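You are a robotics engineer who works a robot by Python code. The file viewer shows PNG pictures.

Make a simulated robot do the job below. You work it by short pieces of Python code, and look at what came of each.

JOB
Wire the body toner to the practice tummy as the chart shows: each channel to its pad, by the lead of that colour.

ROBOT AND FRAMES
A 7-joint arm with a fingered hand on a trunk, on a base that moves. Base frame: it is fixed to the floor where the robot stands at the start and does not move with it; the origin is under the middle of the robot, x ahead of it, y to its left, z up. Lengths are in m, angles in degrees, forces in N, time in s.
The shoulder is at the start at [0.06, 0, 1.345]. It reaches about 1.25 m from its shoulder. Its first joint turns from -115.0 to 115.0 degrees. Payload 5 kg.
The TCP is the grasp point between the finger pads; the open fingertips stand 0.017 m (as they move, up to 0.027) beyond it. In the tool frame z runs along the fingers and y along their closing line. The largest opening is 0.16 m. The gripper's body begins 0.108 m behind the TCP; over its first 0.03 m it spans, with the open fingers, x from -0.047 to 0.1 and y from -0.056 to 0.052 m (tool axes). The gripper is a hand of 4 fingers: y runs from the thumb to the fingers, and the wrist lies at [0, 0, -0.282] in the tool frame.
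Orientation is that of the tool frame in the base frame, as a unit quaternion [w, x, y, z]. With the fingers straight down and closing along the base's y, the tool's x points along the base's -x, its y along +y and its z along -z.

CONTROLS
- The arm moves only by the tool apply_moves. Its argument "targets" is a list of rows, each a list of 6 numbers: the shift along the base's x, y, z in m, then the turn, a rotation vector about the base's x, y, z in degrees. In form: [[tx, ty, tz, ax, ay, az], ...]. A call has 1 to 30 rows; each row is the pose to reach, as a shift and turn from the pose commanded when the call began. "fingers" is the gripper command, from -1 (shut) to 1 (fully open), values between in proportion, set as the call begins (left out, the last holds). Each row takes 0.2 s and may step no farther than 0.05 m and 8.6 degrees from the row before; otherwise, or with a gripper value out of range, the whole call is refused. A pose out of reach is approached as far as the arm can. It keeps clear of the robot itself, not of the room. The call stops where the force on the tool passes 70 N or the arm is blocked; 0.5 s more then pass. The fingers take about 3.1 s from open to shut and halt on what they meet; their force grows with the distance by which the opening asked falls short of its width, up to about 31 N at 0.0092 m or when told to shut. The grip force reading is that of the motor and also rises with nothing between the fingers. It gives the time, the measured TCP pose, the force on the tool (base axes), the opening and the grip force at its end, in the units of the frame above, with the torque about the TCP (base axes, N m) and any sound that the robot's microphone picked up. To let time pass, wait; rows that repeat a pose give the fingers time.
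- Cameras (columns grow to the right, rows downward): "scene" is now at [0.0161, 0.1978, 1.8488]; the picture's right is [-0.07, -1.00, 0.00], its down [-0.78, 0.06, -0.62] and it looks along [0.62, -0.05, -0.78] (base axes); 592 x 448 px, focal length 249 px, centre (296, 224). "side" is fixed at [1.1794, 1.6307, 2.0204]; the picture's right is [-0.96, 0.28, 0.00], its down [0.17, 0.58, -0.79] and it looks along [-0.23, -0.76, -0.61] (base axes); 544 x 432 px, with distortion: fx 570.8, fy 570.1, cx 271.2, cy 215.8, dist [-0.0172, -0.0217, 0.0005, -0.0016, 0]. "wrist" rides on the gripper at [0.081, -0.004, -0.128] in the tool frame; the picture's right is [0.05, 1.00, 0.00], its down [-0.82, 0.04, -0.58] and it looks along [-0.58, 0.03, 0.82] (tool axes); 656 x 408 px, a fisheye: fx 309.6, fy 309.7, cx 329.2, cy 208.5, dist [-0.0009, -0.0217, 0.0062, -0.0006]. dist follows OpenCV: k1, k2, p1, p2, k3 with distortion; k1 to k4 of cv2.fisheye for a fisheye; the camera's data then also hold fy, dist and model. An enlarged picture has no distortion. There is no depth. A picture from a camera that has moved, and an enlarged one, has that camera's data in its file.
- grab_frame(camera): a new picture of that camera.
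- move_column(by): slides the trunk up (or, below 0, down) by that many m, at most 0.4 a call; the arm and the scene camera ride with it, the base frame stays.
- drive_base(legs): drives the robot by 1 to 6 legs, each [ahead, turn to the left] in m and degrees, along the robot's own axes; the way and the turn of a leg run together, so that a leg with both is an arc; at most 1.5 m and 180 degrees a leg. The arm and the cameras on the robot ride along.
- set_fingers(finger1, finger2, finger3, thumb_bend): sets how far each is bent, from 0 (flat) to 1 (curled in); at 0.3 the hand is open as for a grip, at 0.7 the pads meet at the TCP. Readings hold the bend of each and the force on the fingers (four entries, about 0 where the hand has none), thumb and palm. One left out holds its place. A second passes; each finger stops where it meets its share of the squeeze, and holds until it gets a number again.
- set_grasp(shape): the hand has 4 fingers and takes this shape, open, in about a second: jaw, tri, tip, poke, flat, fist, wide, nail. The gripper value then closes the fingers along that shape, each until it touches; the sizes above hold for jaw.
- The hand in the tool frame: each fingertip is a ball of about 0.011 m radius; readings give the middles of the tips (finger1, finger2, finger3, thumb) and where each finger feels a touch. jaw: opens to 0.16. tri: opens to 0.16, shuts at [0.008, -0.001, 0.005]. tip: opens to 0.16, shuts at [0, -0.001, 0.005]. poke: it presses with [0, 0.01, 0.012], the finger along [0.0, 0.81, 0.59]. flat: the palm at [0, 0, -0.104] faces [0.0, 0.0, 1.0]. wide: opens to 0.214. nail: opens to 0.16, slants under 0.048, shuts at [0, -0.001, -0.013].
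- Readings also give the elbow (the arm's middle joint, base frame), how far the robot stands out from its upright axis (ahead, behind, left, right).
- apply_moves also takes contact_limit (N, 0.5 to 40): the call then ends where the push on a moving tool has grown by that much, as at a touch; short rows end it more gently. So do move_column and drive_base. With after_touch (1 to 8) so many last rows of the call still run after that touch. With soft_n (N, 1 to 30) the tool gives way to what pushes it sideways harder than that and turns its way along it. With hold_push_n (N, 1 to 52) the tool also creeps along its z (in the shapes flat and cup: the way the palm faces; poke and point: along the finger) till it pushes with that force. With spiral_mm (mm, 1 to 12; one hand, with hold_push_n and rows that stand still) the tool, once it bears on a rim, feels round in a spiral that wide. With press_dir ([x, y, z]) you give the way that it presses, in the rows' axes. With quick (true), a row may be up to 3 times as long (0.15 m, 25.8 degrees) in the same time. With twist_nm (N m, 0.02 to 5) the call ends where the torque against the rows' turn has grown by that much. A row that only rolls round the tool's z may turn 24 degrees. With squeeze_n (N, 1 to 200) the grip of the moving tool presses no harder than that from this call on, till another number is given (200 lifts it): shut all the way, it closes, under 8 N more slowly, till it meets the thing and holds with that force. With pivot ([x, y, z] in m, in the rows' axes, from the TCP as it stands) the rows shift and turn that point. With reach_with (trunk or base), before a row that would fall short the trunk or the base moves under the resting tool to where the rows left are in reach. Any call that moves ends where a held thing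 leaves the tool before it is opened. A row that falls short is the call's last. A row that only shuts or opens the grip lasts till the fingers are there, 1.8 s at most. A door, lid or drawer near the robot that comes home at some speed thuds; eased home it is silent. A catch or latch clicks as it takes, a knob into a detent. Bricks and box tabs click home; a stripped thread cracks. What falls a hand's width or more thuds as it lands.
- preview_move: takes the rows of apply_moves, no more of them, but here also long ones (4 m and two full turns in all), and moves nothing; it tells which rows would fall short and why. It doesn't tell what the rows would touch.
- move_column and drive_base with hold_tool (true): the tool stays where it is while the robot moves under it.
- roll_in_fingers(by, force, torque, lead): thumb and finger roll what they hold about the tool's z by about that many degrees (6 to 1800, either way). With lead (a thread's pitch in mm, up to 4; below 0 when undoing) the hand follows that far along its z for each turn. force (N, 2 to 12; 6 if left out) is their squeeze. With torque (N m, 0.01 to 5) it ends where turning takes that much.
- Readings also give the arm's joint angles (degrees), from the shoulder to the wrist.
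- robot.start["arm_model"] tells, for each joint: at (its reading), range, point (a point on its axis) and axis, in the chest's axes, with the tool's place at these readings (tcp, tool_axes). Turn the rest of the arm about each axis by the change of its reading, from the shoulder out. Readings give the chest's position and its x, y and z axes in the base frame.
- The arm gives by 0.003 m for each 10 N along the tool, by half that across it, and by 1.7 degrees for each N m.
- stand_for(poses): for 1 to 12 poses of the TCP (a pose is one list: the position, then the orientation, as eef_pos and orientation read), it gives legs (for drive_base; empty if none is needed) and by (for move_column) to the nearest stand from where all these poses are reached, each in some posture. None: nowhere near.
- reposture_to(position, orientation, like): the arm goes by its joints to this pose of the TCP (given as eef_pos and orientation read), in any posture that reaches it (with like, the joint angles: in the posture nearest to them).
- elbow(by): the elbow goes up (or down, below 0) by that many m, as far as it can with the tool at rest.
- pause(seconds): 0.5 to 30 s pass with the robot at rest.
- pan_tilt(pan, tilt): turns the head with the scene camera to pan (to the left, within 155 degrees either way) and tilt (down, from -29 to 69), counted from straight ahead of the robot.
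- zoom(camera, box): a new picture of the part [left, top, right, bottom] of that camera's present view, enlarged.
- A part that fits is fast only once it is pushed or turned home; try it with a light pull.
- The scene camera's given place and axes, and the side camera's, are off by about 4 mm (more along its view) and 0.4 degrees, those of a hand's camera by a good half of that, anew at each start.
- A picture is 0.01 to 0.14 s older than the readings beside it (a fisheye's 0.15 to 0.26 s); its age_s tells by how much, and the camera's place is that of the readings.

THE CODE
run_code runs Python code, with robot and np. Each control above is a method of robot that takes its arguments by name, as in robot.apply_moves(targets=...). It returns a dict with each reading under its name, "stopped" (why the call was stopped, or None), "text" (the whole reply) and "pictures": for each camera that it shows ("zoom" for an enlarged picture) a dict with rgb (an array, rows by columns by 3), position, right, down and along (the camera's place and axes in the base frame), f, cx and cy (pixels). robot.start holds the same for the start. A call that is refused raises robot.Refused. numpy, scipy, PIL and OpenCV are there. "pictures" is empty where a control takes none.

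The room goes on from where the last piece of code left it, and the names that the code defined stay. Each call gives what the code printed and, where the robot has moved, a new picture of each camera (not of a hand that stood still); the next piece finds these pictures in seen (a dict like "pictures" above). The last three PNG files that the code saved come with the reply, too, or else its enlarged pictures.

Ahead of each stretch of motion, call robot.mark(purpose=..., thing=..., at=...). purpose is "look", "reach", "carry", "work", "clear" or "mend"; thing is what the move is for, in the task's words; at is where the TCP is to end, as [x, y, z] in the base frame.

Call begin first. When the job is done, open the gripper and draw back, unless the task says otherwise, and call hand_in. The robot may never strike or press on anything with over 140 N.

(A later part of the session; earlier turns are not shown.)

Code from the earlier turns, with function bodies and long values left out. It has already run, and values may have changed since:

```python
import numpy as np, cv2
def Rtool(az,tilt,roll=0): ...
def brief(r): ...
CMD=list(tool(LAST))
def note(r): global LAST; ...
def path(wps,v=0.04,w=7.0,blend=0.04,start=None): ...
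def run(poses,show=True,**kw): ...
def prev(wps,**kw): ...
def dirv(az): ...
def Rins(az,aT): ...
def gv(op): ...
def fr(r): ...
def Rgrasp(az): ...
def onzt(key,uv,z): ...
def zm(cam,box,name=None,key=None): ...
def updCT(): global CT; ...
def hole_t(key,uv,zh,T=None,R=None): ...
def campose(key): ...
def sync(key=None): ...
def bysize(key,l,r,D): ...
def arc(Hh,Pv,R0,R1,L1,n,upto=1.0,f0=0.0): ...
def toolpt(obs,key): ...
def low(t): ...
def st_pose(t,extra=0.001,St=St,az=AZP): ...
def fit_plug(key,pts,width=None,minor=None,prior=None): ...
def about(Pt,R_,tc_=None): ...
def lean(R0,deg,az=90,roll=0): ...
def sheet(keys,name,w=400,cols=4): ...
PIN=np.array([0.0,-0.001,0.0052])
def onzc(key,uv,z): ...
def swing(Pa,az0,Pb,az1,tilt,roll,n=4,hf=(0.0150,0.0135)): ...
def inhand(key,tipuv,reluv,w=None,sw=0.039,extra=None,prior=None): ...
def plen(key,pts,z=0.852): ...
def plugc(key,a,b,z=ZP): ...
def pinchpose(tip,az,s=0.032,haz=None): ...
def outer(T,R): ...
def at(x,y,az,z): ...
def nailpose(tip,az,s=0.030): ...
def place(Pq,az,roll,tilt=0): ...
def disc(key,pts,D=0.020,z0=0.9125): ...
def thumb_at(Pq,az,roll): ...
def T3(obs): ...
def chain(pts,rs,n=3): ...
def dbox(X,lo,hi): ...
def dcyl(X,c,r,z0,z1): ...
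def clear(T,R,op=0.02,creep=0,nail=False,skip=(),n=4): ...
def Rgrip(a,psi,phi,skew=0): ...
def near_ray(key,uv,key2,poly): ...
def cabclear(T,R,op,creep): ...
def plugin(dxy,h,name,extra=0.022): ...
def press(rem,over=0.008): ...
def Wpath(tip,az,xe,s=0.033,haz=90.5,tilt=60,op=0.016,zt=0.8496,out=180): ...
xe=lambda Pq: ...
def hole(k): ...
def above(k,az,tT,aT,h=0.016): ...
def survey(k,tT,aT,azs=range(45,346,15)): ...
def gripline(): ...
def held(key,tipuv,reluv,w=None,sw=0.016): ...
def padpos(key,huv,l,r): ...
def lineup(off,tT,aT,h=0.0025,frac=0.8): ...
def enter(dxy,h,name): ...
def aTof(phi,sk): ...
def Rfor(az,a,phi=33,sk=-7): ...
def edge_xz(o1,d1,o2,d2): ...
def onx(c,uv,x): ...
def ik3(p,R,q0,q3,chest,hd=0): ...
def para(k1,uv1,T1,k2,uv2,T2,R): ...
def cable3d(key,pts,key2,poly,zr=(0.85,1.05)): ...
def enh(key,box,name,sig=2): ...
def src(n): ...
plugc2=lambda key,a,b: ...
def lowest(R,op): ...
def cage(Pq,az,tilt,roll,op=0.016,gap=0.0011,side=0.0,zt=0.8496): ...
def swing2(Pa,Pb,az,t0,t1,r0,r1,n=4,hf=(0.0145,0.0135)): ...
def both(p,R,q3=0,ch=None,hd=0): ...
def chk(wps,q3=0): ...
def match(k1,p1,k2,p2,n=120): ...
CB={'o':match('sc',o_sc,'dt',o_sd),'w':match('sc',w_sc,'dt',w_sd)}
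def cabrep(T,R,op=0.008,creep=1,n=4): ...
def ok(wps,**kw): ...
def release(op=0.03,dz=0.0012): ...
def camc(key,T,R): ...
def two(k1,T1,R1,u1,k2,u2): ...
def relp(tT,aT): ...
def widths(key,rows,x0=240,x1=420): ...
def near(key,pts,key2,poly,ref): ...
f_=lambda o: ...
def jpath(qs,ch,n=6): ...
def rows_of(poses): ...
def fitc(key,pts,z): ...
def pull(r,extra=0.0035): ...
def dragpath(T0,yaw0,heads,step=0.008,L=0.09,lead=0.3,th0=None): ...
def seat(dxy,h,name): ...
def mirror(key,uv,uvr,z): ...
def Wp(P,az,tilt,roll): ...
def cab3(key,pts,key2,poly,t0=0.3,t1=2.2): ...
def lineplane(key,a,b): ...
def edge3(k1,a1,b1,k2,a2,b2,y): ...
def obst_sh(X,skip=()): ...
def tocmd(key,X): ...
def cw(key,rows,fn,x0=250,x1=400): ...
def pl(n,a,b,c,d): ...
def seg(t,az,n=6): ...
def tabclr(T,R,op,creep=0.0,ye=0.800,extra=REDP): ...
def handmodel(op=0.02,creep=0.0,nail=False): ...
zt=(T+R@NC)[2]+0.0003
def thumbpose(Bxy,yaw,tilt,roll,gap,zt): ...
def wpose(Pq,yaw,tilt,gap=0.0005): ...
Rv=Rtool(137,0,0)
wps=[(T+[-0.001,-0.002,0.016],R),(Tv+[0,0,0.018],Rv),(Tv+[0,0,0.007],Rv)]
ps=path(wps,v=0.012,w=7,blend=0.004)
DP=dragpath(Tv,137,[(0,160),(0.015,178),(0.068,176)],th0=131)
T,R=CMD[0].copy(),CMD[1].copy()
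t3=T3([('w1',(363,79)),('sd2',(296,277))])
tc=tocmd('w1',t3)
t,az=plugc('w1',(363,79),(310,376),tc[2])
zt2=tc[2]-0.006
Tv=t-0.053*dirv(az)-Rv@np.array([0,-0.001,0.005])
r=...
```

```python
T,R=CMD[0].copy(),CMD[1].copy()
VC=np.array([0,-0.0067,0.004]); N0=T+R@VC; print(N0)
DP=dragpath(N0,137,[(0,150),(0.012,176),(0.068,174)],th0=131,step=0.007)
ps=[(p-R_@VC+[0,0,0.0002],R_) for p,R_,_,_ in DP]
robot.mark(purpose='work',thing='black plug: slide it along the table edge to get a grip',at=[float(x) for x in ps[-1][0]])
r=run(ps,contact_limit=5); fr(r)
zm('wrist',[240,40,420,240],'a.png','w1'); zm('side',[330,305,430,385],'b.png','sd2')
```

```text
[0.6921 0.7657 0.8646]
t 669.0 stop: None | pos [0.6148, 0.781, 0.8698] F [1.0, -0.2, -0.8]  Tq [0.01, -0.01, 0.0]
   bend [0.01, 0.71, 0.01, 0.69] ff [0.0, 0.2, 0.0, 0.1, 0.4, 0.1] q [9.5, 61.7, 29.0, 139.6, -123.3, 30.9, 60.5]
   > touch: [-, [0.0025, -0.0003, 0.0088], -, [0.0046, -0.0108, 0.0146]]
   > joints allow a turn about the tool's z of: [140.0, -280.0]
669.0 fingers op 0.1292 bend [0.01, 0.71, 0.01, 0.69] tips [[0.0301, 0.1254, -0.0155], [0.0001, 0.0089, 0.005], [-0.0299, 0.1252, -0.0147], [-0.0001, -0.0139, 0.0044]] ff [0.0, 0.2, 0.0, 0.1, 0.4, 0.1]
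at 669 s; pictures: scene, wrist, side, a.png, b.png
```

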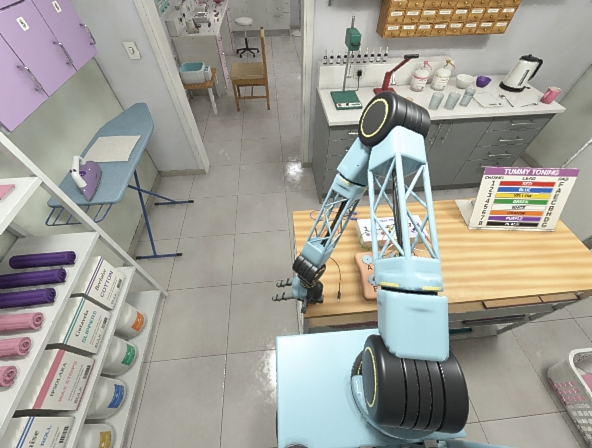

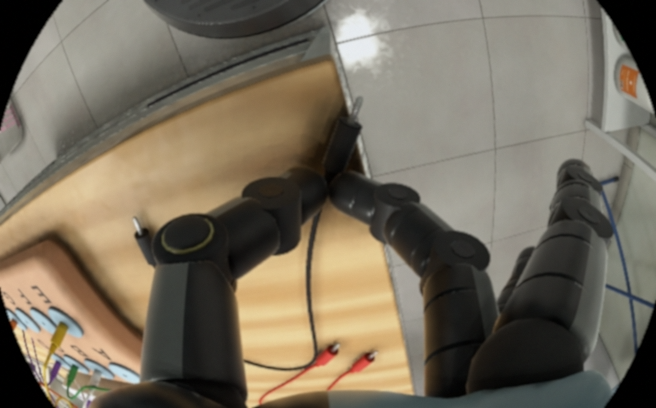

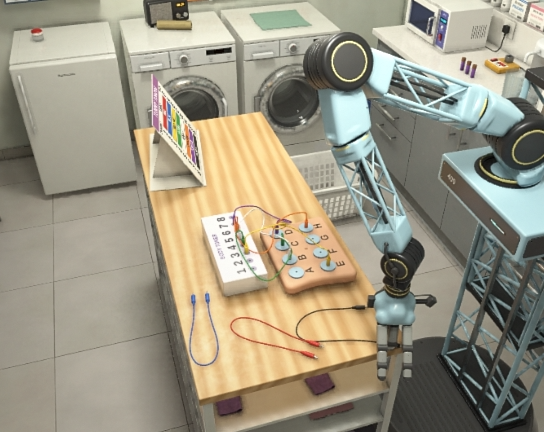

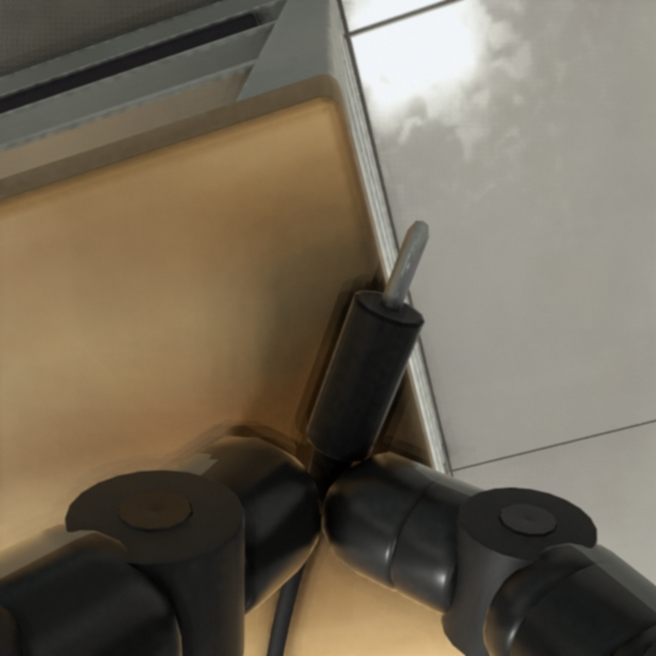

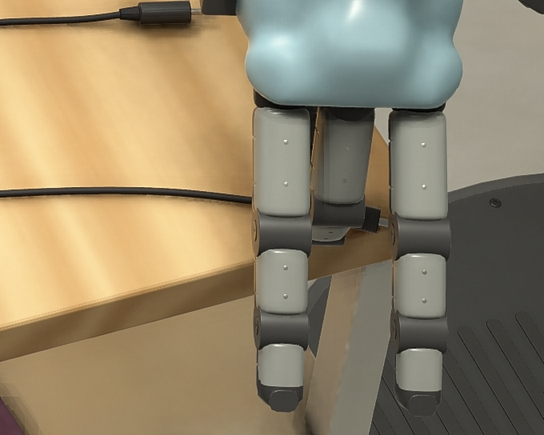

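```python
T,R=CMD[0].copy(),CMD[1].copy(); zt2=T[2]-0.0197; print(zt2)
for z in (0.006,0.009,0.012):
    t=onzc('w1',(422,222),zt2+z); s_=onzc('w1',(335,450),zt2+0.006); print(t,s_,np.linalg.norm(t-s_),np.degrees(np.arctan2(*(t-s_)[1::-1])))
for uv in ((335,100),(380,270),(432,465)): print(onzc('w1',uv,zt2))
zm('side',[280,290,420,400],'b.png','sd5'); zm('scene',[280,235,360,315],'c.png','sc4'); zm('wrist',[230,180,430,380],'a.png','w2')
```

```text
0.8491173833014063
[0.5742 0.8071 0.8551] [0.6085 0.7839 0.8551] 0.041376334635636204 145.96218306154285
[0.5734 0.807  0.8581] [0.6085 0.7839 0.8551] 0.042124079915724005 146.6977078216335
[0.5726 0.8069 0.8611] [0.6085 0.7839 0.8551] 0.04308444440121736 147.4110218661586
[0.5553 0.7985 0.8491]
[0.5815 0.799  0.8491]
[0.6196 0.7998 0.8491]
at 669 s; pictures: b.png, c.png, a.png
```

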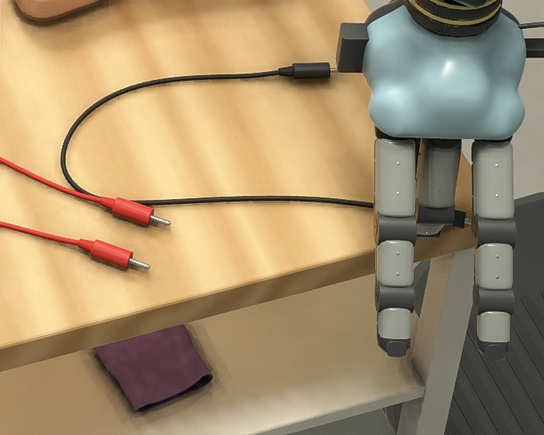

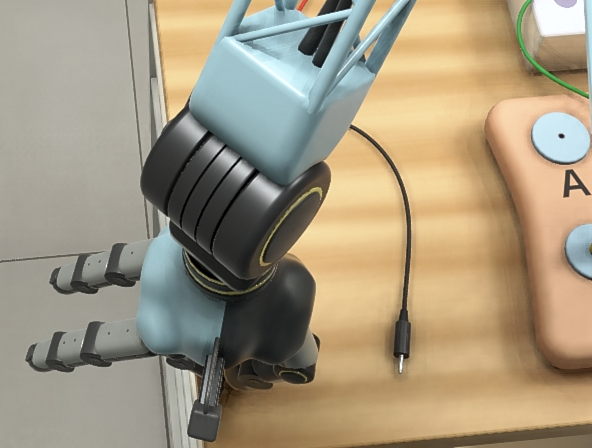

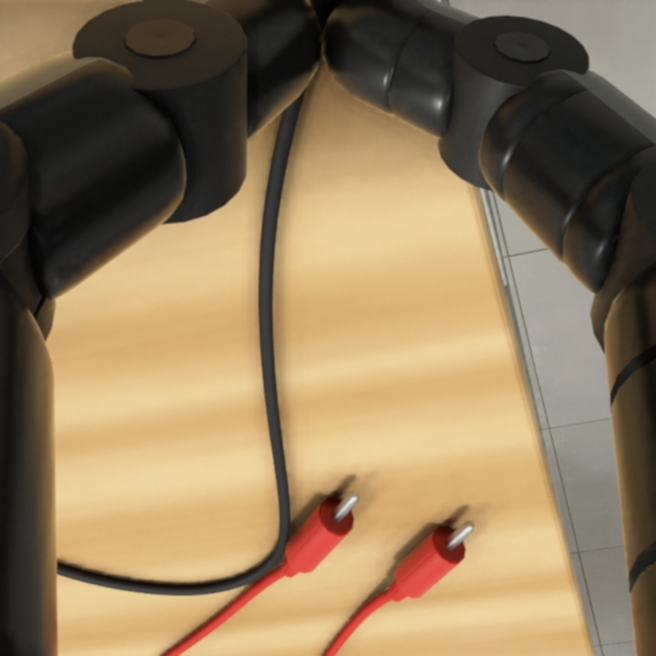

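```python
T,R=CMD[0].copy(),CMD[1].copy(); zt=0.8502
hov=thumbpose(np.array([0.5955,0.769]),156,55,2,0.013,zt)
wps=[(T+[0,0,0.003],R),(T+[0,0,0.016],R),hov]
ps=path(wps,v=0.008,w=7,blend=0.003)
for p,R_ in ps: print(np.round(p,3),{k:float(v) for k,v in tabclr(p-[0,0,zt-0.8496],R_,0.018,ye=0.799).items()})
if ok(wps):
    robot.mark(purpose='reach',thing='black plug',at=[float(x) for x in hov[0]-[0,0,0.012]])
    r=run([(T+[0,0,0.0007],R)]+ps,fingers=gv(0.018),squeeze_n=200); fr(r)
    zm('wrist',[240,60,420,260],'a.png','w1'); zm('side',[340,305,440,385],'b.png','sd2'); zm('scene',[280,265,340,325],'c.png','sc4')
```

```text
[0.615 0.781 0.872] {'f2': 2.4, 'th': 2.4}
[0.615 0.781 0.878] {'f2': 8.4, 'th': 8.5}
[0.615 0.782 0.884] {'f2': 14.6, 'th': 14.5}
[0.614 0.782 0.884] {'f2': 14.8, 'th': 13.9}
[0.613 0.783 0.883] {'f2': 14.6, 'th': 12.9}
[0.612 0.784 0.883] {'f2': 14.5, 'th': 12.2}
[0.611 0.784 0.882] {'f2': 14.7, 'th': 11.9}
[0.61  0.785 0.881] {'th': 11.8}
[0.609 0.786 0.881] {'th': 12.0}
[0.608 0.787 0.88 ] {'th': 12.5}
[0.607 0.787 0.88 ] {'th': 13.1}
[0.607 0.788 0.879] {'th': 13.5}
every row is in reach
t 673.1 stop: None | pos [0.6068, 0.7874, 0.8781] F [-0.8, 0.1, -0.1]  Tq [0.03, -0.02, -0.03]
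   bend [0.02, 0.66, 0.01, 0.66] ff [0.0, 0.1, 0.1, 0.0, 0.1, 0.0] q [32.3, 82.8, 42.0, 108.8, -29.5, 58.7, -36.5]
   > joints allow a turn about the tool's z of: [290.0, -120.0]
673.1 tip op 0.0182 bend [0.02, 0.66, 0.01, 0.66] tips [[0.0308, 0.1241, -0.0154], [-0.0007, 0.0192, 0.0062], [-0.0299, 0.1252, -0.0147], [0.0003, -0.0225, 0.004]] ff [0.0, 0.1, 0.1, 0.0, 0.1, 0.0]
at 673 s; pictures: scene, wrist, side, a.png, b.png, c.png
```

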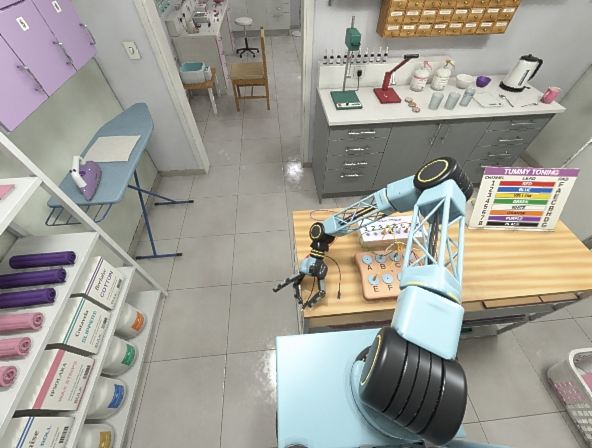

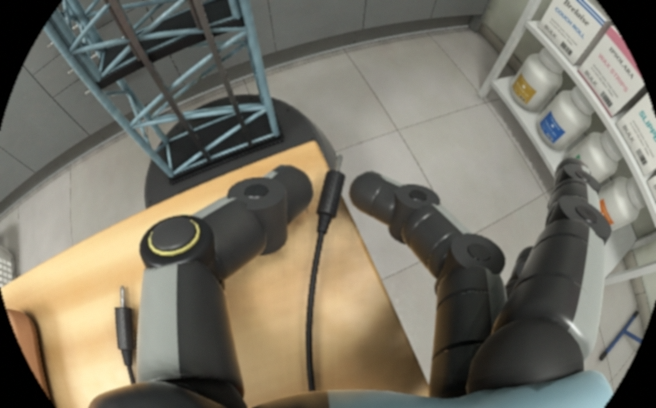

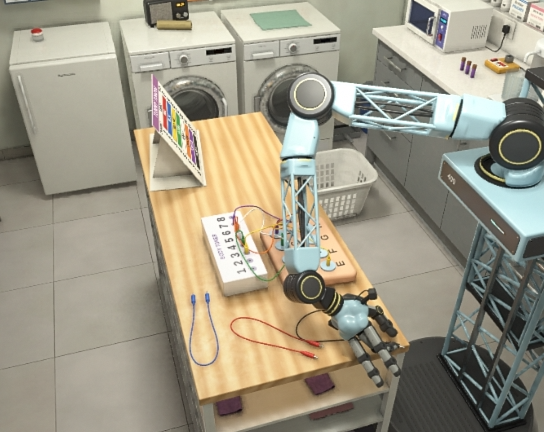

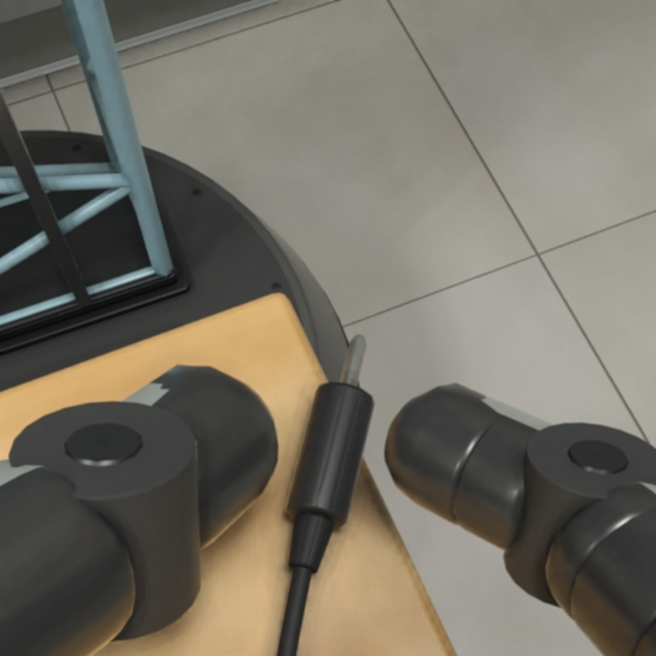

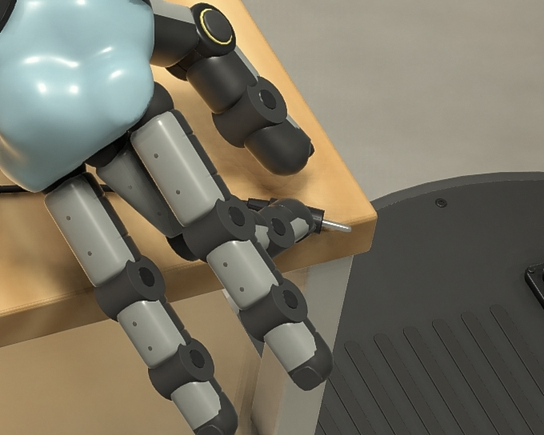

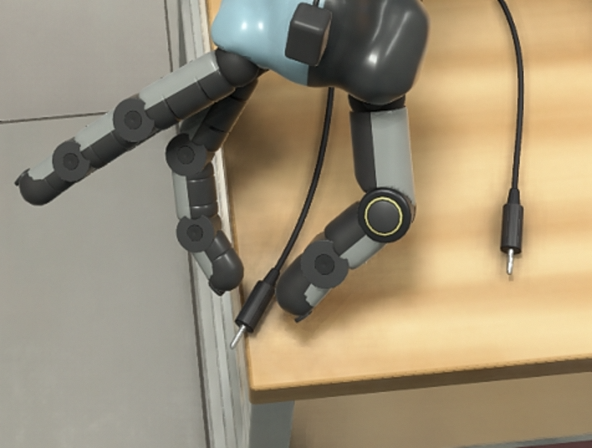

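```python
T,R=CMD[0].copy(),CMD[1].copy()
t3=T3([('w1',(360,335)),('sd2',(351,229))]); tc=tocmd('w1',t3); print(tc)
t3=T3([('w1',(360,335)),('sc4',(231,348))]); print(tocmd('w1',t3)); t3=T3([('w1',(303,568)),('sc4',(277,269))]); print(tocmd('w1',t3))
for z in (0.8545,0.8562,0.858): t,az=plugc('w1',(360,335),(303,568),z)
for uv in ((285,295),(365,470),(455,654)): print(onzc('w1',uv,zt))
t,az=plugc('w1',(360,335),(303,568),zt+0.006); print('s34',t-0.034*dirv(az))
for e in (0.7965,0.7985):
  for yaw in (148,152,156):
    for tilt in (50,54,58):
        T_,R_,roll=wpose([0.603,e,0.8556],yaw,tilt)
        print(e,yaw,tilt,'roll %.0f'%roll,{k:float(v) for k,v in tabclr(T_,R_,0.011,0.1,ye=0.799).items() if k!='th'})
```

```text
[0.5762 0.8083 0.8583] [0.0007 0.0007]
[0.5759 0.8066 0.858 ]
[0.5757 0.808  0.8564] [0.0007 0.0007]
[0.5754 0.8063 0.8561]
[0.6167 0.7788 0.8569] [0.001 0.001]
[0.6164 0.7772 0.8566]
tip [0.5748 0.8074 0.8545] az 144.9 len 0.0505
tip [0.5757 0.807  0.8562] az 144.9 len 0.0500
tip [0.5766 0.8065 0.858 ] az 144.9 len 0.0495
[0.5578 0.7975 0.8502]
[0.601  0.7976 0.8502]
[0.641  0.7987 0.8502]
tip [0.5757 0.807  0.8562] az 144.9 len 0.0500
s34 [0.6035 0.7874 0.8562]
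0.7965 148 50 roll 25 {'f2': -0.2, 'f3': 3.8}
0.7965 148 54 roll 24 {'f2': -0.0, 'f3': -1.8}
0.7965 148 58 roll 23 {'f2': 0.2, 'f3': -6.8, 'palm': 13.3}
0.7965 152 50 roll 25 {'f2': 0.3, 'f3': 8.4}
0.7965 152 54 roll 24 {'f2': 0.5, 'f3': 2.4}
0.7965 152 58 roll 23 {'f2': 0.7, 'f3': -3.3, 'palm': 13.3}
0.7965 156 50 roll 25 {'f2': 0.7, 'f3': 14.5}
0.7965 156 54 roll 24 {'f2': 0.9, 'f3': 8.8}
0.7965 156 58 roll 23 {'f2': 1.1, 'f3': 3.6, 'palm': 13.3}
0.7985 148 50 roll 25 {'f2': 1.8, 'f3': 4.7}
0.7985 148 54 roll 24 {'f2': 2.0, 'f3': -1.1}
0.7985 148 58 roll 23 {'f2': 2.2, 'f3': -6.6, 'palm': 13.3}
0.7985 152 50 roll 25 {'f2': 2.3, 'f3': 9.8}
0.7985 152 54 roll 24 {'f2': 2.5, 'f3': 3.9}
0.7985 152 58 roll 23 {'f2': 2.7, 'f3': -1.8, 'palm': 13.3}
0.7985 156 50 roll 25 {'f2': 2.7}
0.7985 156 54 roll 24 {'f2': 2.9, 'f3': 10.5}
0.7985 156 58 roll 23 {'f2': 3.1, 'f3': 5.4, 'palm': 13.3}
at 673 s; pictures: none, as the robot has not moved
```

```python
THB=np.array([0.0003,-0.0225,0.004]); NC=THB+np.array([-0.0067,-0.0021,0.0155])
nrm=dirv(az-90)[:2]; P38=t[:2]-0.0378*dirv(az)[:2]
B1=P38-0.0185*nrm; B2=P38-0.0158*nrm+0.0102*dirv(60)[:2]
w=[thumbpose(B1,154,53,7,0.0035,zt),thumbpose(B1+0.002*nrm,153,52,12,0.0007,zt),thumbpose(0.5*(B1+B2)+0.001*nrm,152.5,51.5,19,0.0006,zt),thumbpose(B2,152,51,25,0.0006,zt)]
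ps=path(w,v=0.004,w=3.5,blend=0.001)
for p,R_ in ps: print(np.round(p,4),{k:float(v) for k,v in tabclr(p-[0,0,zt-0.8496],R_,0.018,ye=0.7978).items()})
if ok(w):
    robot.mark(purpose='reach',thing='black plug',at=[float(x) for x in w[-1][0]])
    r=run(ps,contact_limit=2.5); fr(r)
    zm('wrist',[260,90,400,250],'a.png','w1'); zm('side',[360,320,430,380],'b.png','sd2'); zm('scene',[280,275,330,325],'c.png','sc4')
```

```text
[0.6072 0.7878 0.8779] {'f2': 14.3, 'th': 12.2}
[0.6077 0.7881 0.8748] {'f2': 11.1, 'th': 9.5}
[0.6084 0.7885 0.8709] {'f2': 7.4, 'th': 6.2}
[0.609  0.789  0.8671] {'f2': 4.1, 'th': 3.1}
[0.6099 0.7899 0.8638] {'f2': 1.6, 'th': 1.2}
[0.6111 0.7915 0.8615] {'f2': 1.4, 'th': 0.3}
[0.6124 0.7935 0.8598] {'f2': 2.6, 'th': 0.2, 'f3': 13.2}
[0.6138 0.7957 0.8581] {'f2': 4.2, 'th': 0.2, 'f3': 10.0}
[0.615  0.7975 0.8567] {'f2': 5.5, 'th': 0.1, 'f3': 8.2}
[0.6156 0.7985 0.856 ] {'f2': 6.2, 'th': 0.1, 'f3': 7.6}
every row is in reach
t 675.1 stop: stopped in row 7: the force on the tool changed by as much as was asked; the commanded pose now lies on the row's line, as far along as the tool got | pos [0.6103, 0.7916, 0.863] F [0.0, 0.0, 0.0]  Tq [-0.02, 0.0, -0.01]
   bend [0.02, 0.66, 0.01, 0.65] ff [0.1, 0.1, 0.1, 0.0, 0.3, 0.1] q [26.9, 81.5, 38.6, 107.3, -28.4, 57.5, -28.1]
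   > joints allow a turn about the tool's z of: [280.0, -140.0]
   > stopped in row 7: the force on the tool changed by as much as was asked; the commanded pose now lies on the row's line, as far along as the tool got
675.1 tip op 0.0184 bend [0.02, 0.66, 0.01, 0.65] tips [[0.0308, 0.1241, -0.0154], [-0.0007, 0.0192, 0.0062], [-0.0299, 0.1252, -0.0147], [0.0003, -0.0225, 0.004]] ff [0.1, 0.1, 0.1, 0.0, 0.3, 0.1]
at 675 s; pictures: scene, wrist, side, a.png, b.png, c.png
```

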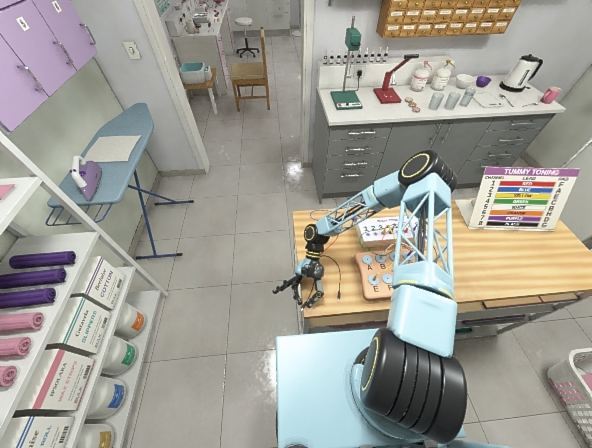

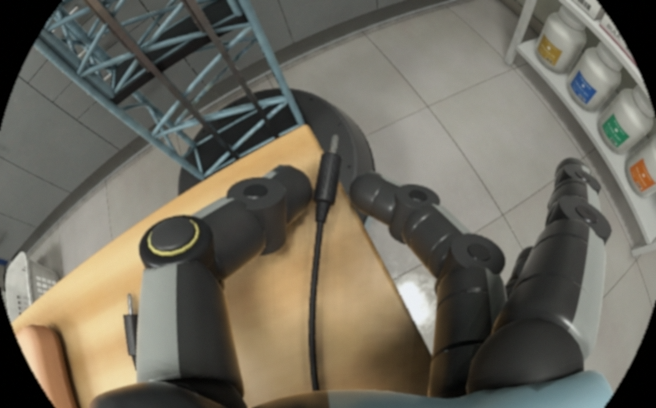

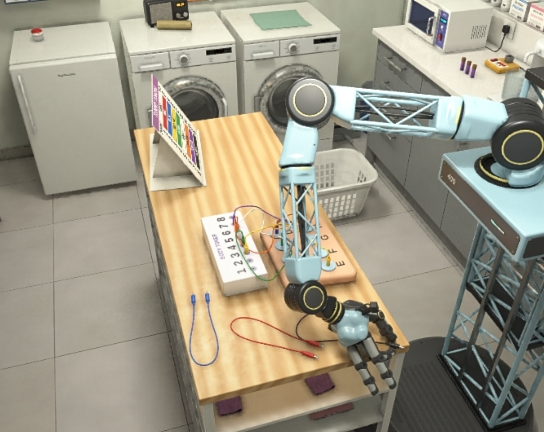

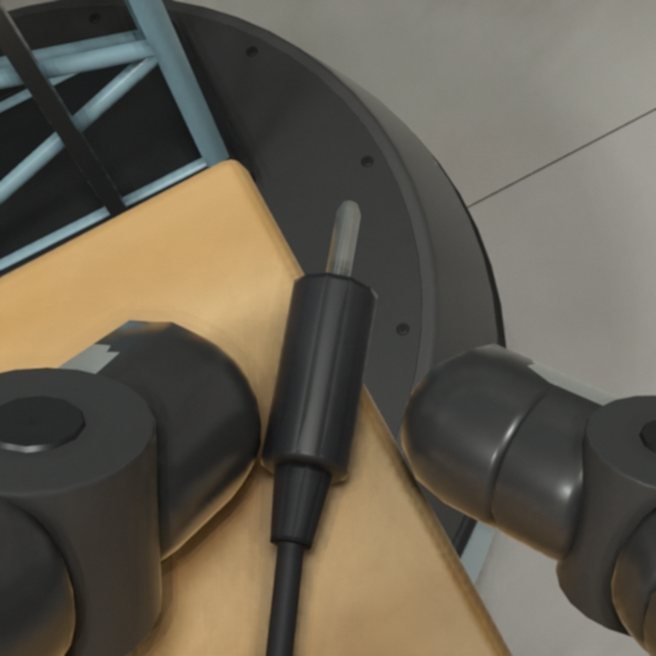

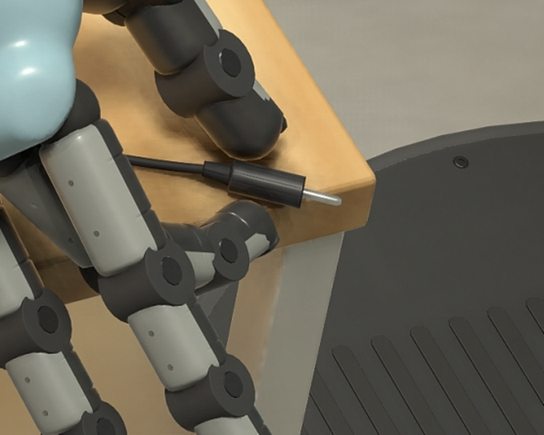

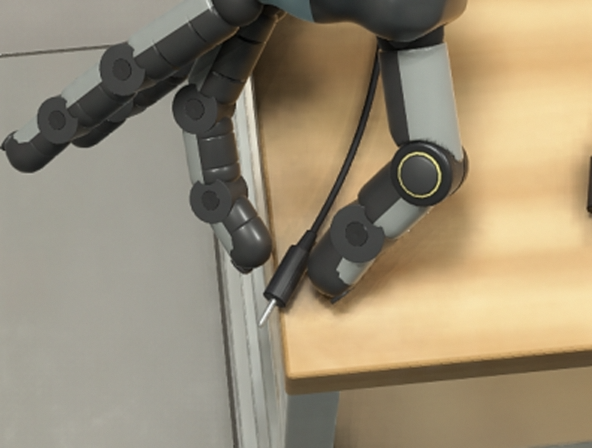

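```python
T,R=CMD[0].copy(),CMD[1].copy(); print('nail z',(T+R@NC)[2], 'roll',np.degrees(np.arcsin(-R[2,1])))
t3=T3([('w1',(350,201)),('sd2',(341,202))]); tc=tocmd('w1',t3); print(tc)
zt=(T+R@NC)[2]-0.0001
t,az=plugc('w1',(350,201),(290,541),zt+0.006)
B=T+R@THB; print('thumb s',(t-B)@dirv(az),'lat',(B-t)@dirv(az-90),B)
print([onzc('w1',uv,zt) for uv in ((240,163),(370,395),(510,654))]); print('s34',t-0.034*dirv(az))
```

```text
nail z 0.8513576312503122 roll 11.821618514074178
[0.5768 0.8104 0.8587] [0.0001 0.0001]
[0.5781 0.8088 0.8597]
tip [0.5767 0.8091 0.8573] az 145.4 len 0.0498
thumb s 0.03722417176978561 lat -0.018009750499947266 [0.5971 0.7731 0.8654]
[array([0.5586, 0.7981, 0.8513]), array([0.6019, 0.7991, 0.8513]), array([0.6425, 0.7995, 0.8513])]
s34 [0.6047 0.7897 0.8573]
at 675 s; pictures: none, as the robot has not moved
```

```python
nrm=dirv(az-90)[:2]
B2=t[:2]-0.0368*dirv(az)[:2]-0.0162*nrm+0.0088*dirv(62)[:2]
w=[thumbpose(0.55*B[:2]+0.45*B2,152.5,51.5,18.5,0.0007,zt),thumbpose(B2,152,51,25,0.0006,zt)]
ps=path(w,v=0.004,w=3.5,blend=0.001)
for p,R_ in ps: print(np.round(p,4),{k:float(v) for k,v in tabclr(p-[0,0,zt-0.8496],R_,0.018,ye=0.799).items()})
r=run(ps,contact_limit=3.5); fr(r)
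zm('wrist',[260,90,400,250],'a.png','w1'); zm('side',[360,320,430,380],'b.png','sd2'); zm('scene',[280,275,330,325],'c.png','sc4')
```

```text
[0.6107 0.7923 0.8625] {'f2': 1.2, 'th': -0.1}
[0.6114 0.7936 0.8616] {'f2': 1.9, 'th': 0.1}
[0.6124 0.7954 0.8604] {'f2': 3.1, 'th': 0.3, 'f3': 12.4}
[0.6135 0.7974 0.8589] {'f2': 4.6, 'th': 0.2, 'f3': 9.8}
[0.6144 0.7991 0.8577] {'f2': 5.8, 'th': 0.2, 'f3': 8.3}
[0.6149 0.7999 0.8571] {'f2': 6.4, 'th': 0.1, 'f3': 7.8}
t 676.8 stop: None | pos [0.6152, 0.8001, 0.8561] F [-0.7, -0.2, 0.7]  Tq [0.01, 0.0, 0.06]
   bend [0.02, 0.66, 0.01, 0.65] ff [0.0, 0.1, 0.0, 0.0, 0.2, 0.0] q [19.3, 81.3, 35.4, 102.6, -25.2, 62.6, -19.0]
   > joints allow a turn about the tool's z of: [270.0, -160.0]
676.8 tip op 0.0184 bend [0.02, 0.66, 0.01, 0.65] tips [[0.0308, 0.1241, -0.0154], [-0.0007, 0.0192, 0.0062], [-0.0299, 0.1252, -0.0147], [0.0003, -0.0225, 0.004]] ff [0.0, 0.1, 0.0, 0.0, 0.2, 0.0]
at 677 s; pictures: scene, wrist, side, a.png, b.png, c.png
```

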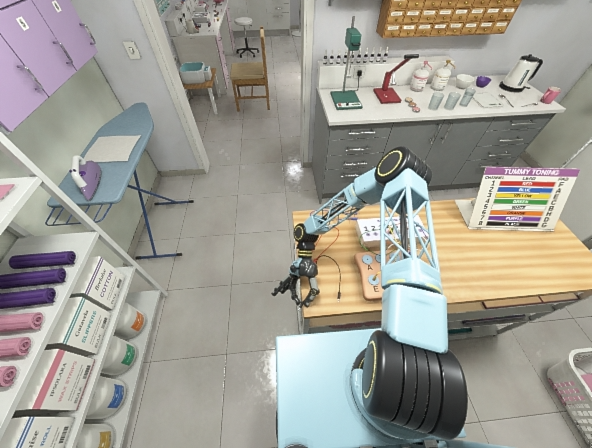

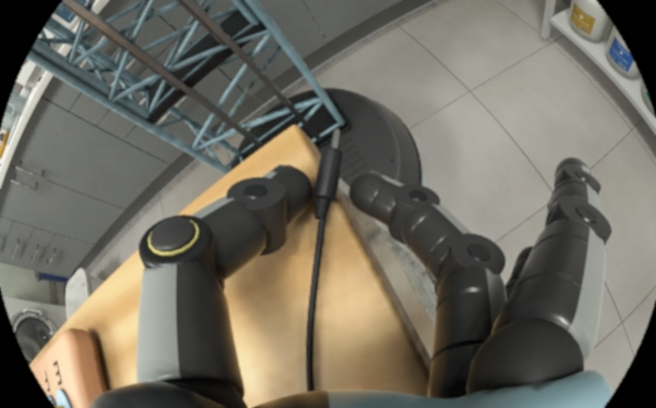

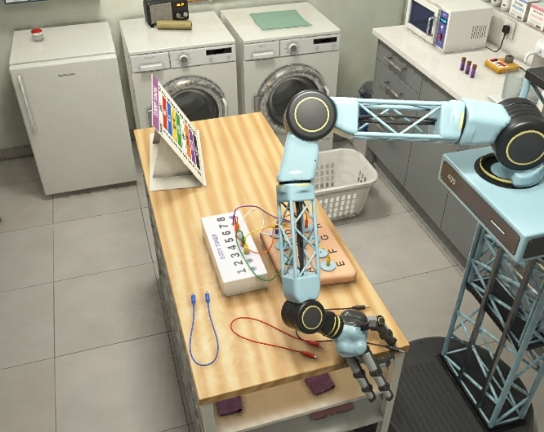

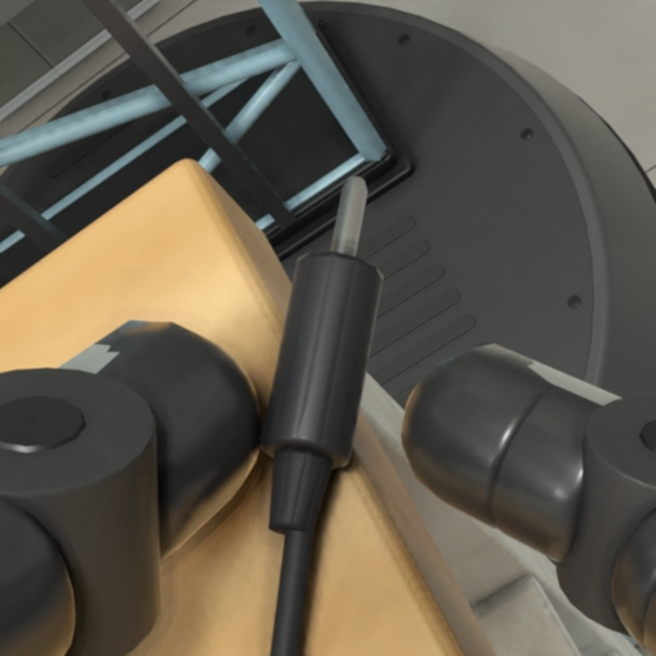

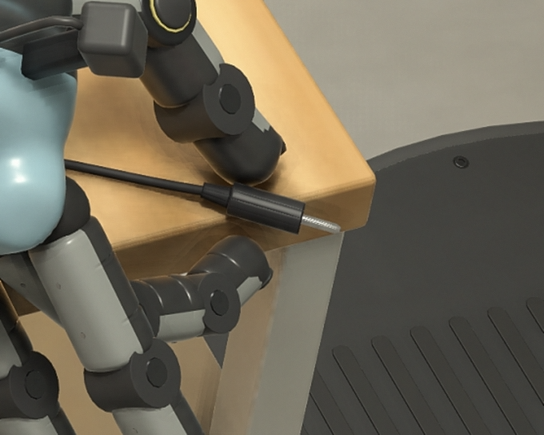

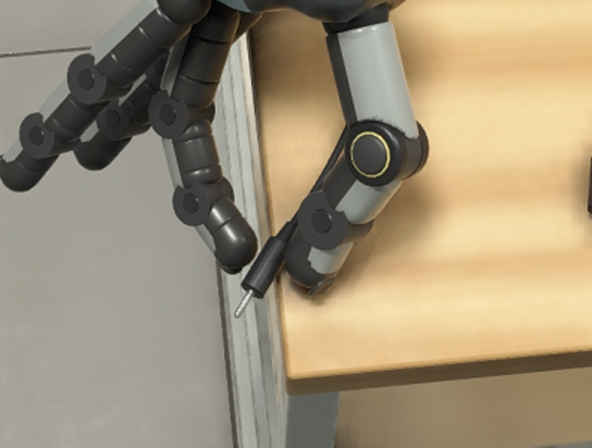

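```python
T,R=CMD[0].copy(),CMD[1].copy()
t3=tocmd('w1',T3([('w1',(357,177)),('sd2',(341,229))])); r3=tocmd('w1',T3([('w1',(290,528)),('sd2',(204,190))]))
t4=tocmd('w1',T3([('w1',(357,177)),('sc4',(236,317))])); print(t3,t4,r3,np.linalg.norm(t3-r3))
tT_=R.T@(t3-T); aT_=R.T@(t3-r3); aT_/=np.linalg.norm(aT_); relp(tT_,aT_)
tT2,aT2=fit_plug('w1',{0:(357,177),0.050:(290,528)},width=(0.037,91),minor=-0.45); relp(tT2,aT2)
for b in (THB,np.array([-0.0007,0.0192,0.0062])): print('ball s',(tT_-b)@aT_)
widths('w1',[305,360,420],240,420)
```

```text
[0.5814 0.8199 0.8563] [0.0002 0.0002]
[0.6209 0.7904 0.8572] [0.0003 0.0003]
[0.5815 0.8195 0.8561] [0.0004 0.0004]
[0.582  0.8193 0.8563] [0.5821 0.8189 0.8561] [0.6216 0.7898 0.8571] 0.0493191517725826
phi 41.8 skew 8.2 s 34.2 y -2.0 n 1.6
tip [0.0232 0.0021 0.031 ] phi 40.6 skew 8.2 res [-0.1  0.3  0.1 -0.3  0.8  1.1]
phi 40.6 skew 8.2 s 34.8 y -1.9 n 0.8
ball s 0.03795490719898755
ball s 0.03103339848248166
305 [267.3 288.5 375.1] [ 9. 21. 13.]
360 [277.4 305.5 365.5] [27.  7. 13.]
420 [293.9 301.8 318.9 356.4 403.2] [10. 10.  8. 30. 24.]
at 677 s; pictures: none, as the robot has not moved
```

```python
B=T+R@THB
R2=Rtool(148.5,51,25); T2=B+0.0013*dirv(143.3)+[0,0,0.0007]-0.0004*dirv(53)-R2@THB
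print({k:float(v) for k,v in tabclr(T2-[0,0,zt-0.8496],R2,0.011,ye=0.799).items()})
Rm=Rtool(150.2,51,25)
r=run([(0.5*(T+T2),Rm),(T2,R2),(T2,R2)],show=False,contact_limit=3.5); print(r['stopped'])
r=run([(T2,R2)]*3,fingers=gv(0.003),squeeze_n=22); fr(r)
zm('wrist',[260,90,400,250],'a.png','w1'); zm('side',[360,320,430,380],'b.png','sd2')
```

```text
{'f2': 3.1, 'th': -0.7, 'f3': 3.0}
None
t 679.3 stop: None | pos [0.6134, 0.7985, 0.8586] F [-1.8, -2.5, 5.9] [-0.82, -1.13, 3.65] Tq [-0.08, 0.13, 0.03]
   bend [0.13, 0.7, 0.12, 0.68] ff [0.0, 18.5, 0.0, 0.0, 24.9, 0.1] q [20.7, 81.2, 35.3, 103.3, -23.9, 61.3, -18.1]
   > touch: [-, [0.0005, 0.005, 0.0043], -, [-0.002, -0.0099, 0.0077]]
   > joints allow a turn about the tool's z of: [260.0, -150.0]
679.3 tip op 0.0073 bend [0.13, 0.7, 0.12, 0.68] tips [[0.03, 0.1116, -0.0043], [0.0002, 0.0114, 0.0055], [-0.0299, 0.1116, -0.0052], [-0.0006, -0.0168, 0.0039]] ff [0.0, 18.5, 0.0, 0.0, 24.9, 0.1]
at 679 s; pictures: scene, wrist, side, a.png, b.png
```

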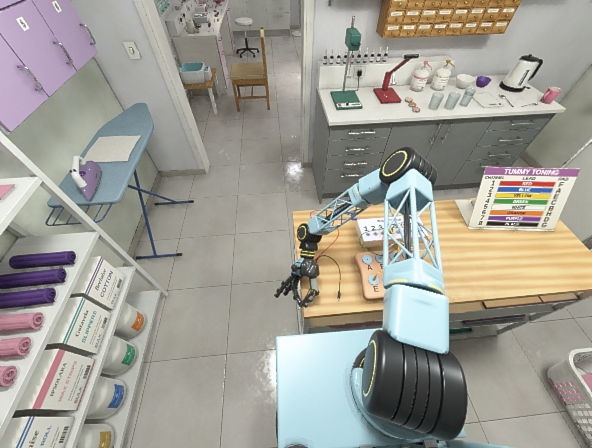

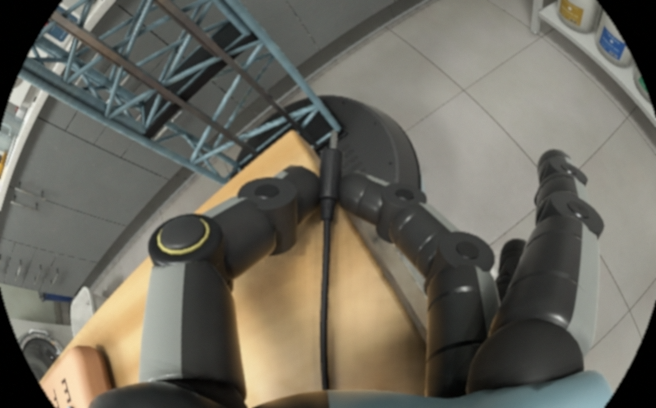

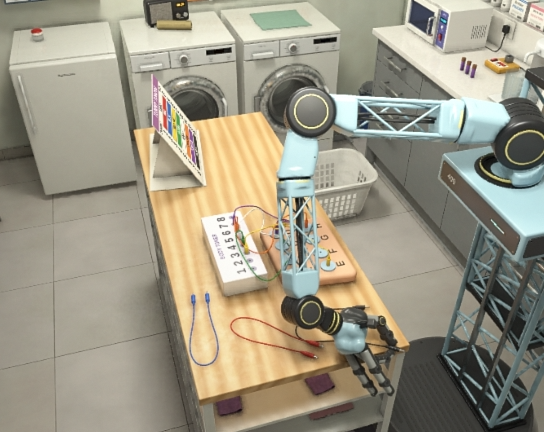

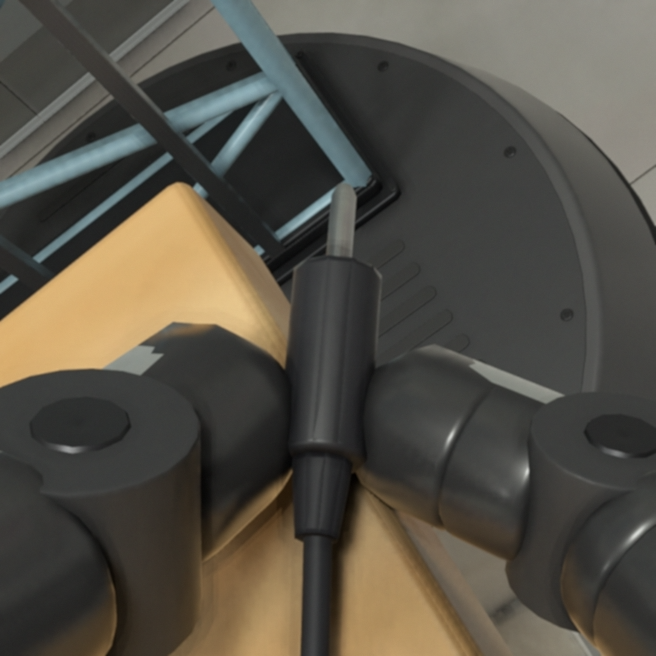

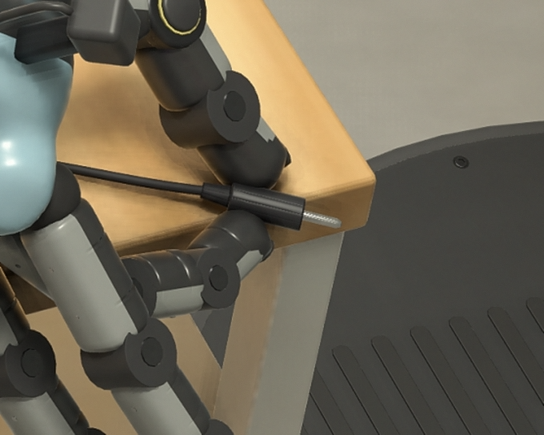

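```python
T,R=CMD[0].copy(),CMD[1].copy()
robot.mark(purpose='carry',thing='black plug to pad G',at=[0.67,0.368,0.95])
r=run([(T+np.array(d),R) for d in ([0,0.0005,0.003],[0,0.001,0.012],[0.002,0,0.028],[0.006,-0.004,0.05])],fingers=-1,squeeze_n=22); fr(r)
zm('wrist',[260,90,400,250],'a.png','w1'); zm('side',[195,195,365,305],'b.png','sd1'); zm('scene',[350,205,450,305],'c.png','sc3')
```

```text
t 680.6 stop: None | pos [0.6212, 0.7937, 0.9064] F [0.7, 0.6, 0.2]  Tq [0.01, 0.01, -0.01]
   bend [0.27, 0.69, 0.28, 0.68] ff [0.1, 9.1, 0.0, 0.0, 9.6, 0.1] q [22.8, 76.3, 37.8, 106.7, -22.6, 63.0, -17.3]
   > touch: [-, [0.0022, 0.0056, 0.0051], -, [0.0009, -0.0059, 0.0034]]
   > joints allow a turn about the tool's z of: [270.0, -160.0]
680.6 tip op 0.0072 bend [0.27, 0.69, 0.28, 0.68] tips [[0.0298, 0.0932, 0.0055], [0.0001, 0.0132, 0.0061], [-0.03, 0.0937, 0.0055], [0.0004, -0.0159, 0.0037]] ff [0.1, 9.1, 0.0, 0.0, 9.6, 0.1]
at 681 s; pictures: scene, wrist, side, a.png, b.png, c.png
```

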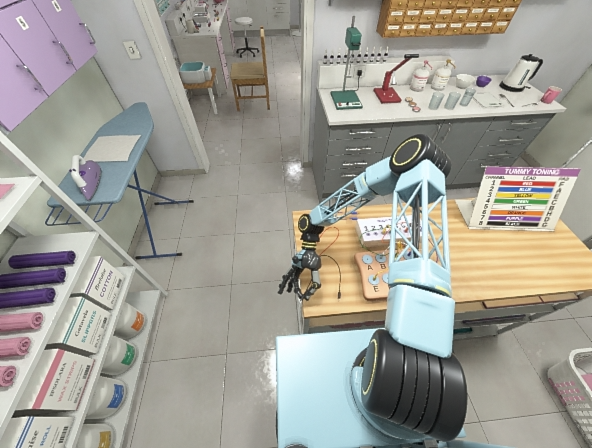

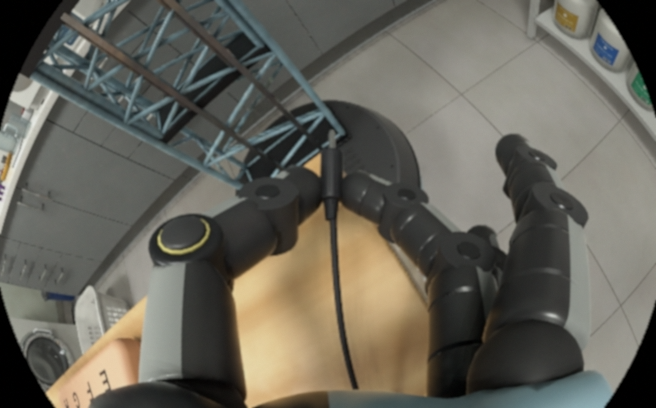

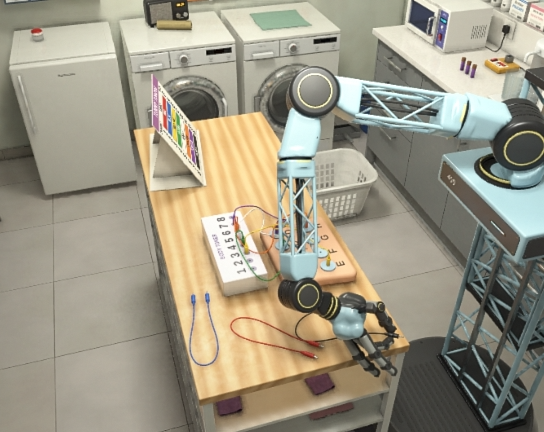

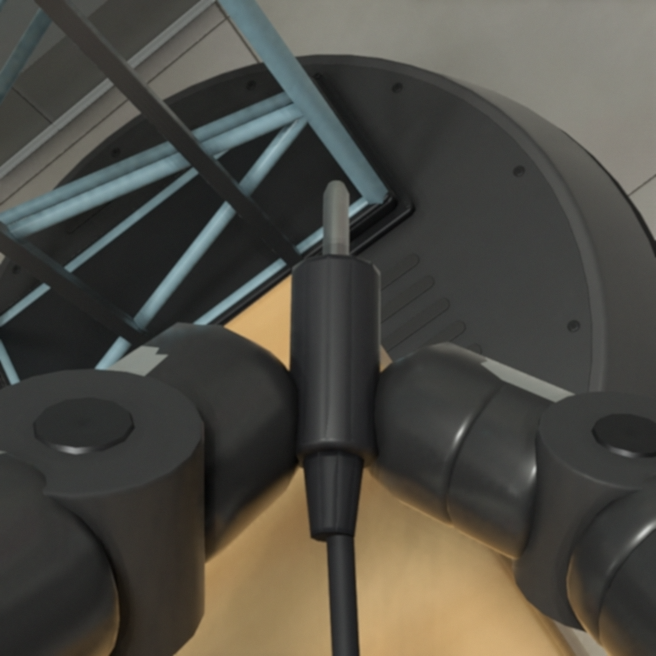

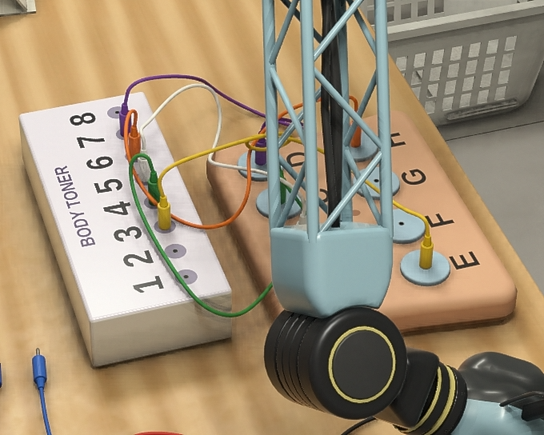

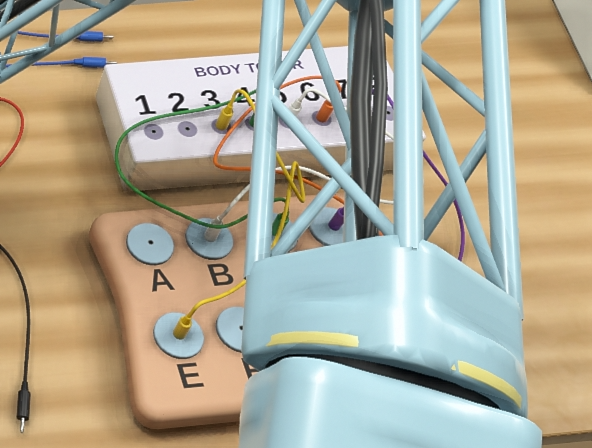

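```python
tT,aT=held('w1',(336,180),(333,537),w=89,sw=0.017)
print({k:np.round(v[::12],3).tolist() for k,v in CB.items() if k=='o'})
for az_ in (245,255,265,275,285,295):
    p,R_=above('G',az_,tT,aT,-0.014); print(az_,clear(p,R_,0.008,creep=1,n=5)[2:],cabrep(p,R_,n=2),[q for q in both(p,R_) if q[5]>0])
T,R=CMD[0].copy(),CMD[1].copy()
azG=258
wps=[(np.array([0.65,0.74,1.10]),Rtool(145,40,10)),(np.array([0.66,0.67,1.30]),Rtool(130,15,0)),(np.array([0.63,0.65,1.40]),Rtool(100,0,0)),(np.array([0.58,0.58,1.43]),Rtool(30,0,0)),(np.array([0.54,0.49,1.42]),Rtool(-40,-5,0)),(np.array([0.515,0.40,1.36]),Rtool(-85,-22,0)),(np.array([0.515,0.37,1.13]),Rins(azG,aT)),(np.array([0.62,0.367,1.04]),Rins(azG,aT)),above('G',azG,tT,aT,0.06)]
for p,R_ in wps: print(np.round(p,2),'d %.2f'%np.linalg.norm(p-0.282*R_[:,2]-np.array([0.275,0.657,1.352])),[q for q in both(p,R_) if q[5]>0])
prev(wps[:4]); 
```

```text
tip [ 0.0232 -0.0008  0.0298] phi 39.1 skew -1.3 s 33.3 res [0.1 0.2] G [ 0.0022 -0.0001  0.0039]
{'o': [[0.675, 0.307, 0.937], [0.698, 0.293, 0.949], [0.736, 0.297, 0.955], [0.768, 0.319, 0.96], [0.791, 0.352, 0.96], [0.803, 0.386, 0.959], [0.819, 0.412, 0.936], [0.85, 0.404, 0.92], [0.88, 0.38, 0.924], [0.899, 0.35, 0.941], [0.903, 0.316, 0.962], [0.888, 0.282, 0.963]]}
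245 [(9.1, 'th', 'tummy'), (10.1, 'th', 'plugH'), (12.3, 'f2', 'tummy')] [(0, 'th', 'o'), (44, 'palm', 'o')] [[54, 57, 0, 113, 50, 45, 103]]
255 [(9.1, 'th', 'tummy'), (12.3, 'f2', 'tummy'), (17.7, 'th', 'plugH')] [(4, 'th', 'o'), (38, 'palm', 'o')] [[53, 58, 0, 110, 41, 48, 105]]
265 [(9.1, 'th', 'tummy'), (12.3, 'f2', 'tummy'), (19.2, 'f1', 'tummy')] [(9, 'th', 'o'), (32, 'palm', 'o')] [[50, 59, 0, 107, 33, 51, 105]]
275 [(9.1, 'th', 'tummy'), (12.3, 'f2', 'tummy'), (15.4, 'f1', 'tummy')] [(15, 'th', 'o'), (27, 'palm', 'o')] [[48, 60, 0, 104, 26, 54, 104]]
285 [(9.0, 'f1', 'tummy'), (9.1, 'th', 'tummy'), (12.3, 'f2', 'tummy')] [(18, 'th', 'o'), (23, 'palm', 'o')] [[46, 60, 0, 101, 20, 56, 102]]
295 [(7.3, 'f2', 'pads'), (9.1, 'th', 'tummy'), (12.3, 'f2', 'tummy')] [(19, 'palm', 'o'), (20, 'th', 'g')] [[43, 61, 0, 99, 14, 58, 100]]
[0.65 0.74 1.1 ] d 0.55 [[-1, 37, 0, 122, 18, 61, -65]]
[0.66 0.67 1.3 ] d 0.49 [[6, 2, 0, 130, 12, 59, -53]]
[0.63 0.65 1.4 ] d 0.48 [[1, -14, 0, 130, 0, 64, -11]]
[0.58 0.58 1.43] d 0.48 [[14, -20, 0, 131, 0, 69, 46]]
[0.54 0.49 1.42] d 0.49 [[33, -17, 0, 130, 1, 72, 97]]
[0.52 0.4  1.36] d 0.52 [[56, -1, 0, 126, 11, 74, 114]]
[0.52 0.37 1.13] d 0.51 [[66, 31, 0, 127, 24, 59, 106]]
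[0.62 0.37 1.04] d 0.57 [[56, 44, 0, 118, 32, 54, 108]]
[0.67 0.37 0.99] d 0.61 [[52, 50, 0, 112, 36, 52, 108]]
every row is in reach
fingertips at the last pose, as now bent (base frame): [[0.653, 0.513, 1.424], [0.586, 0.568, 1.423], [0.601, 0.483, 1.424], [0.572, 0.593, 1.425]]
at 681 s; pictures: scene, wrist, side
```

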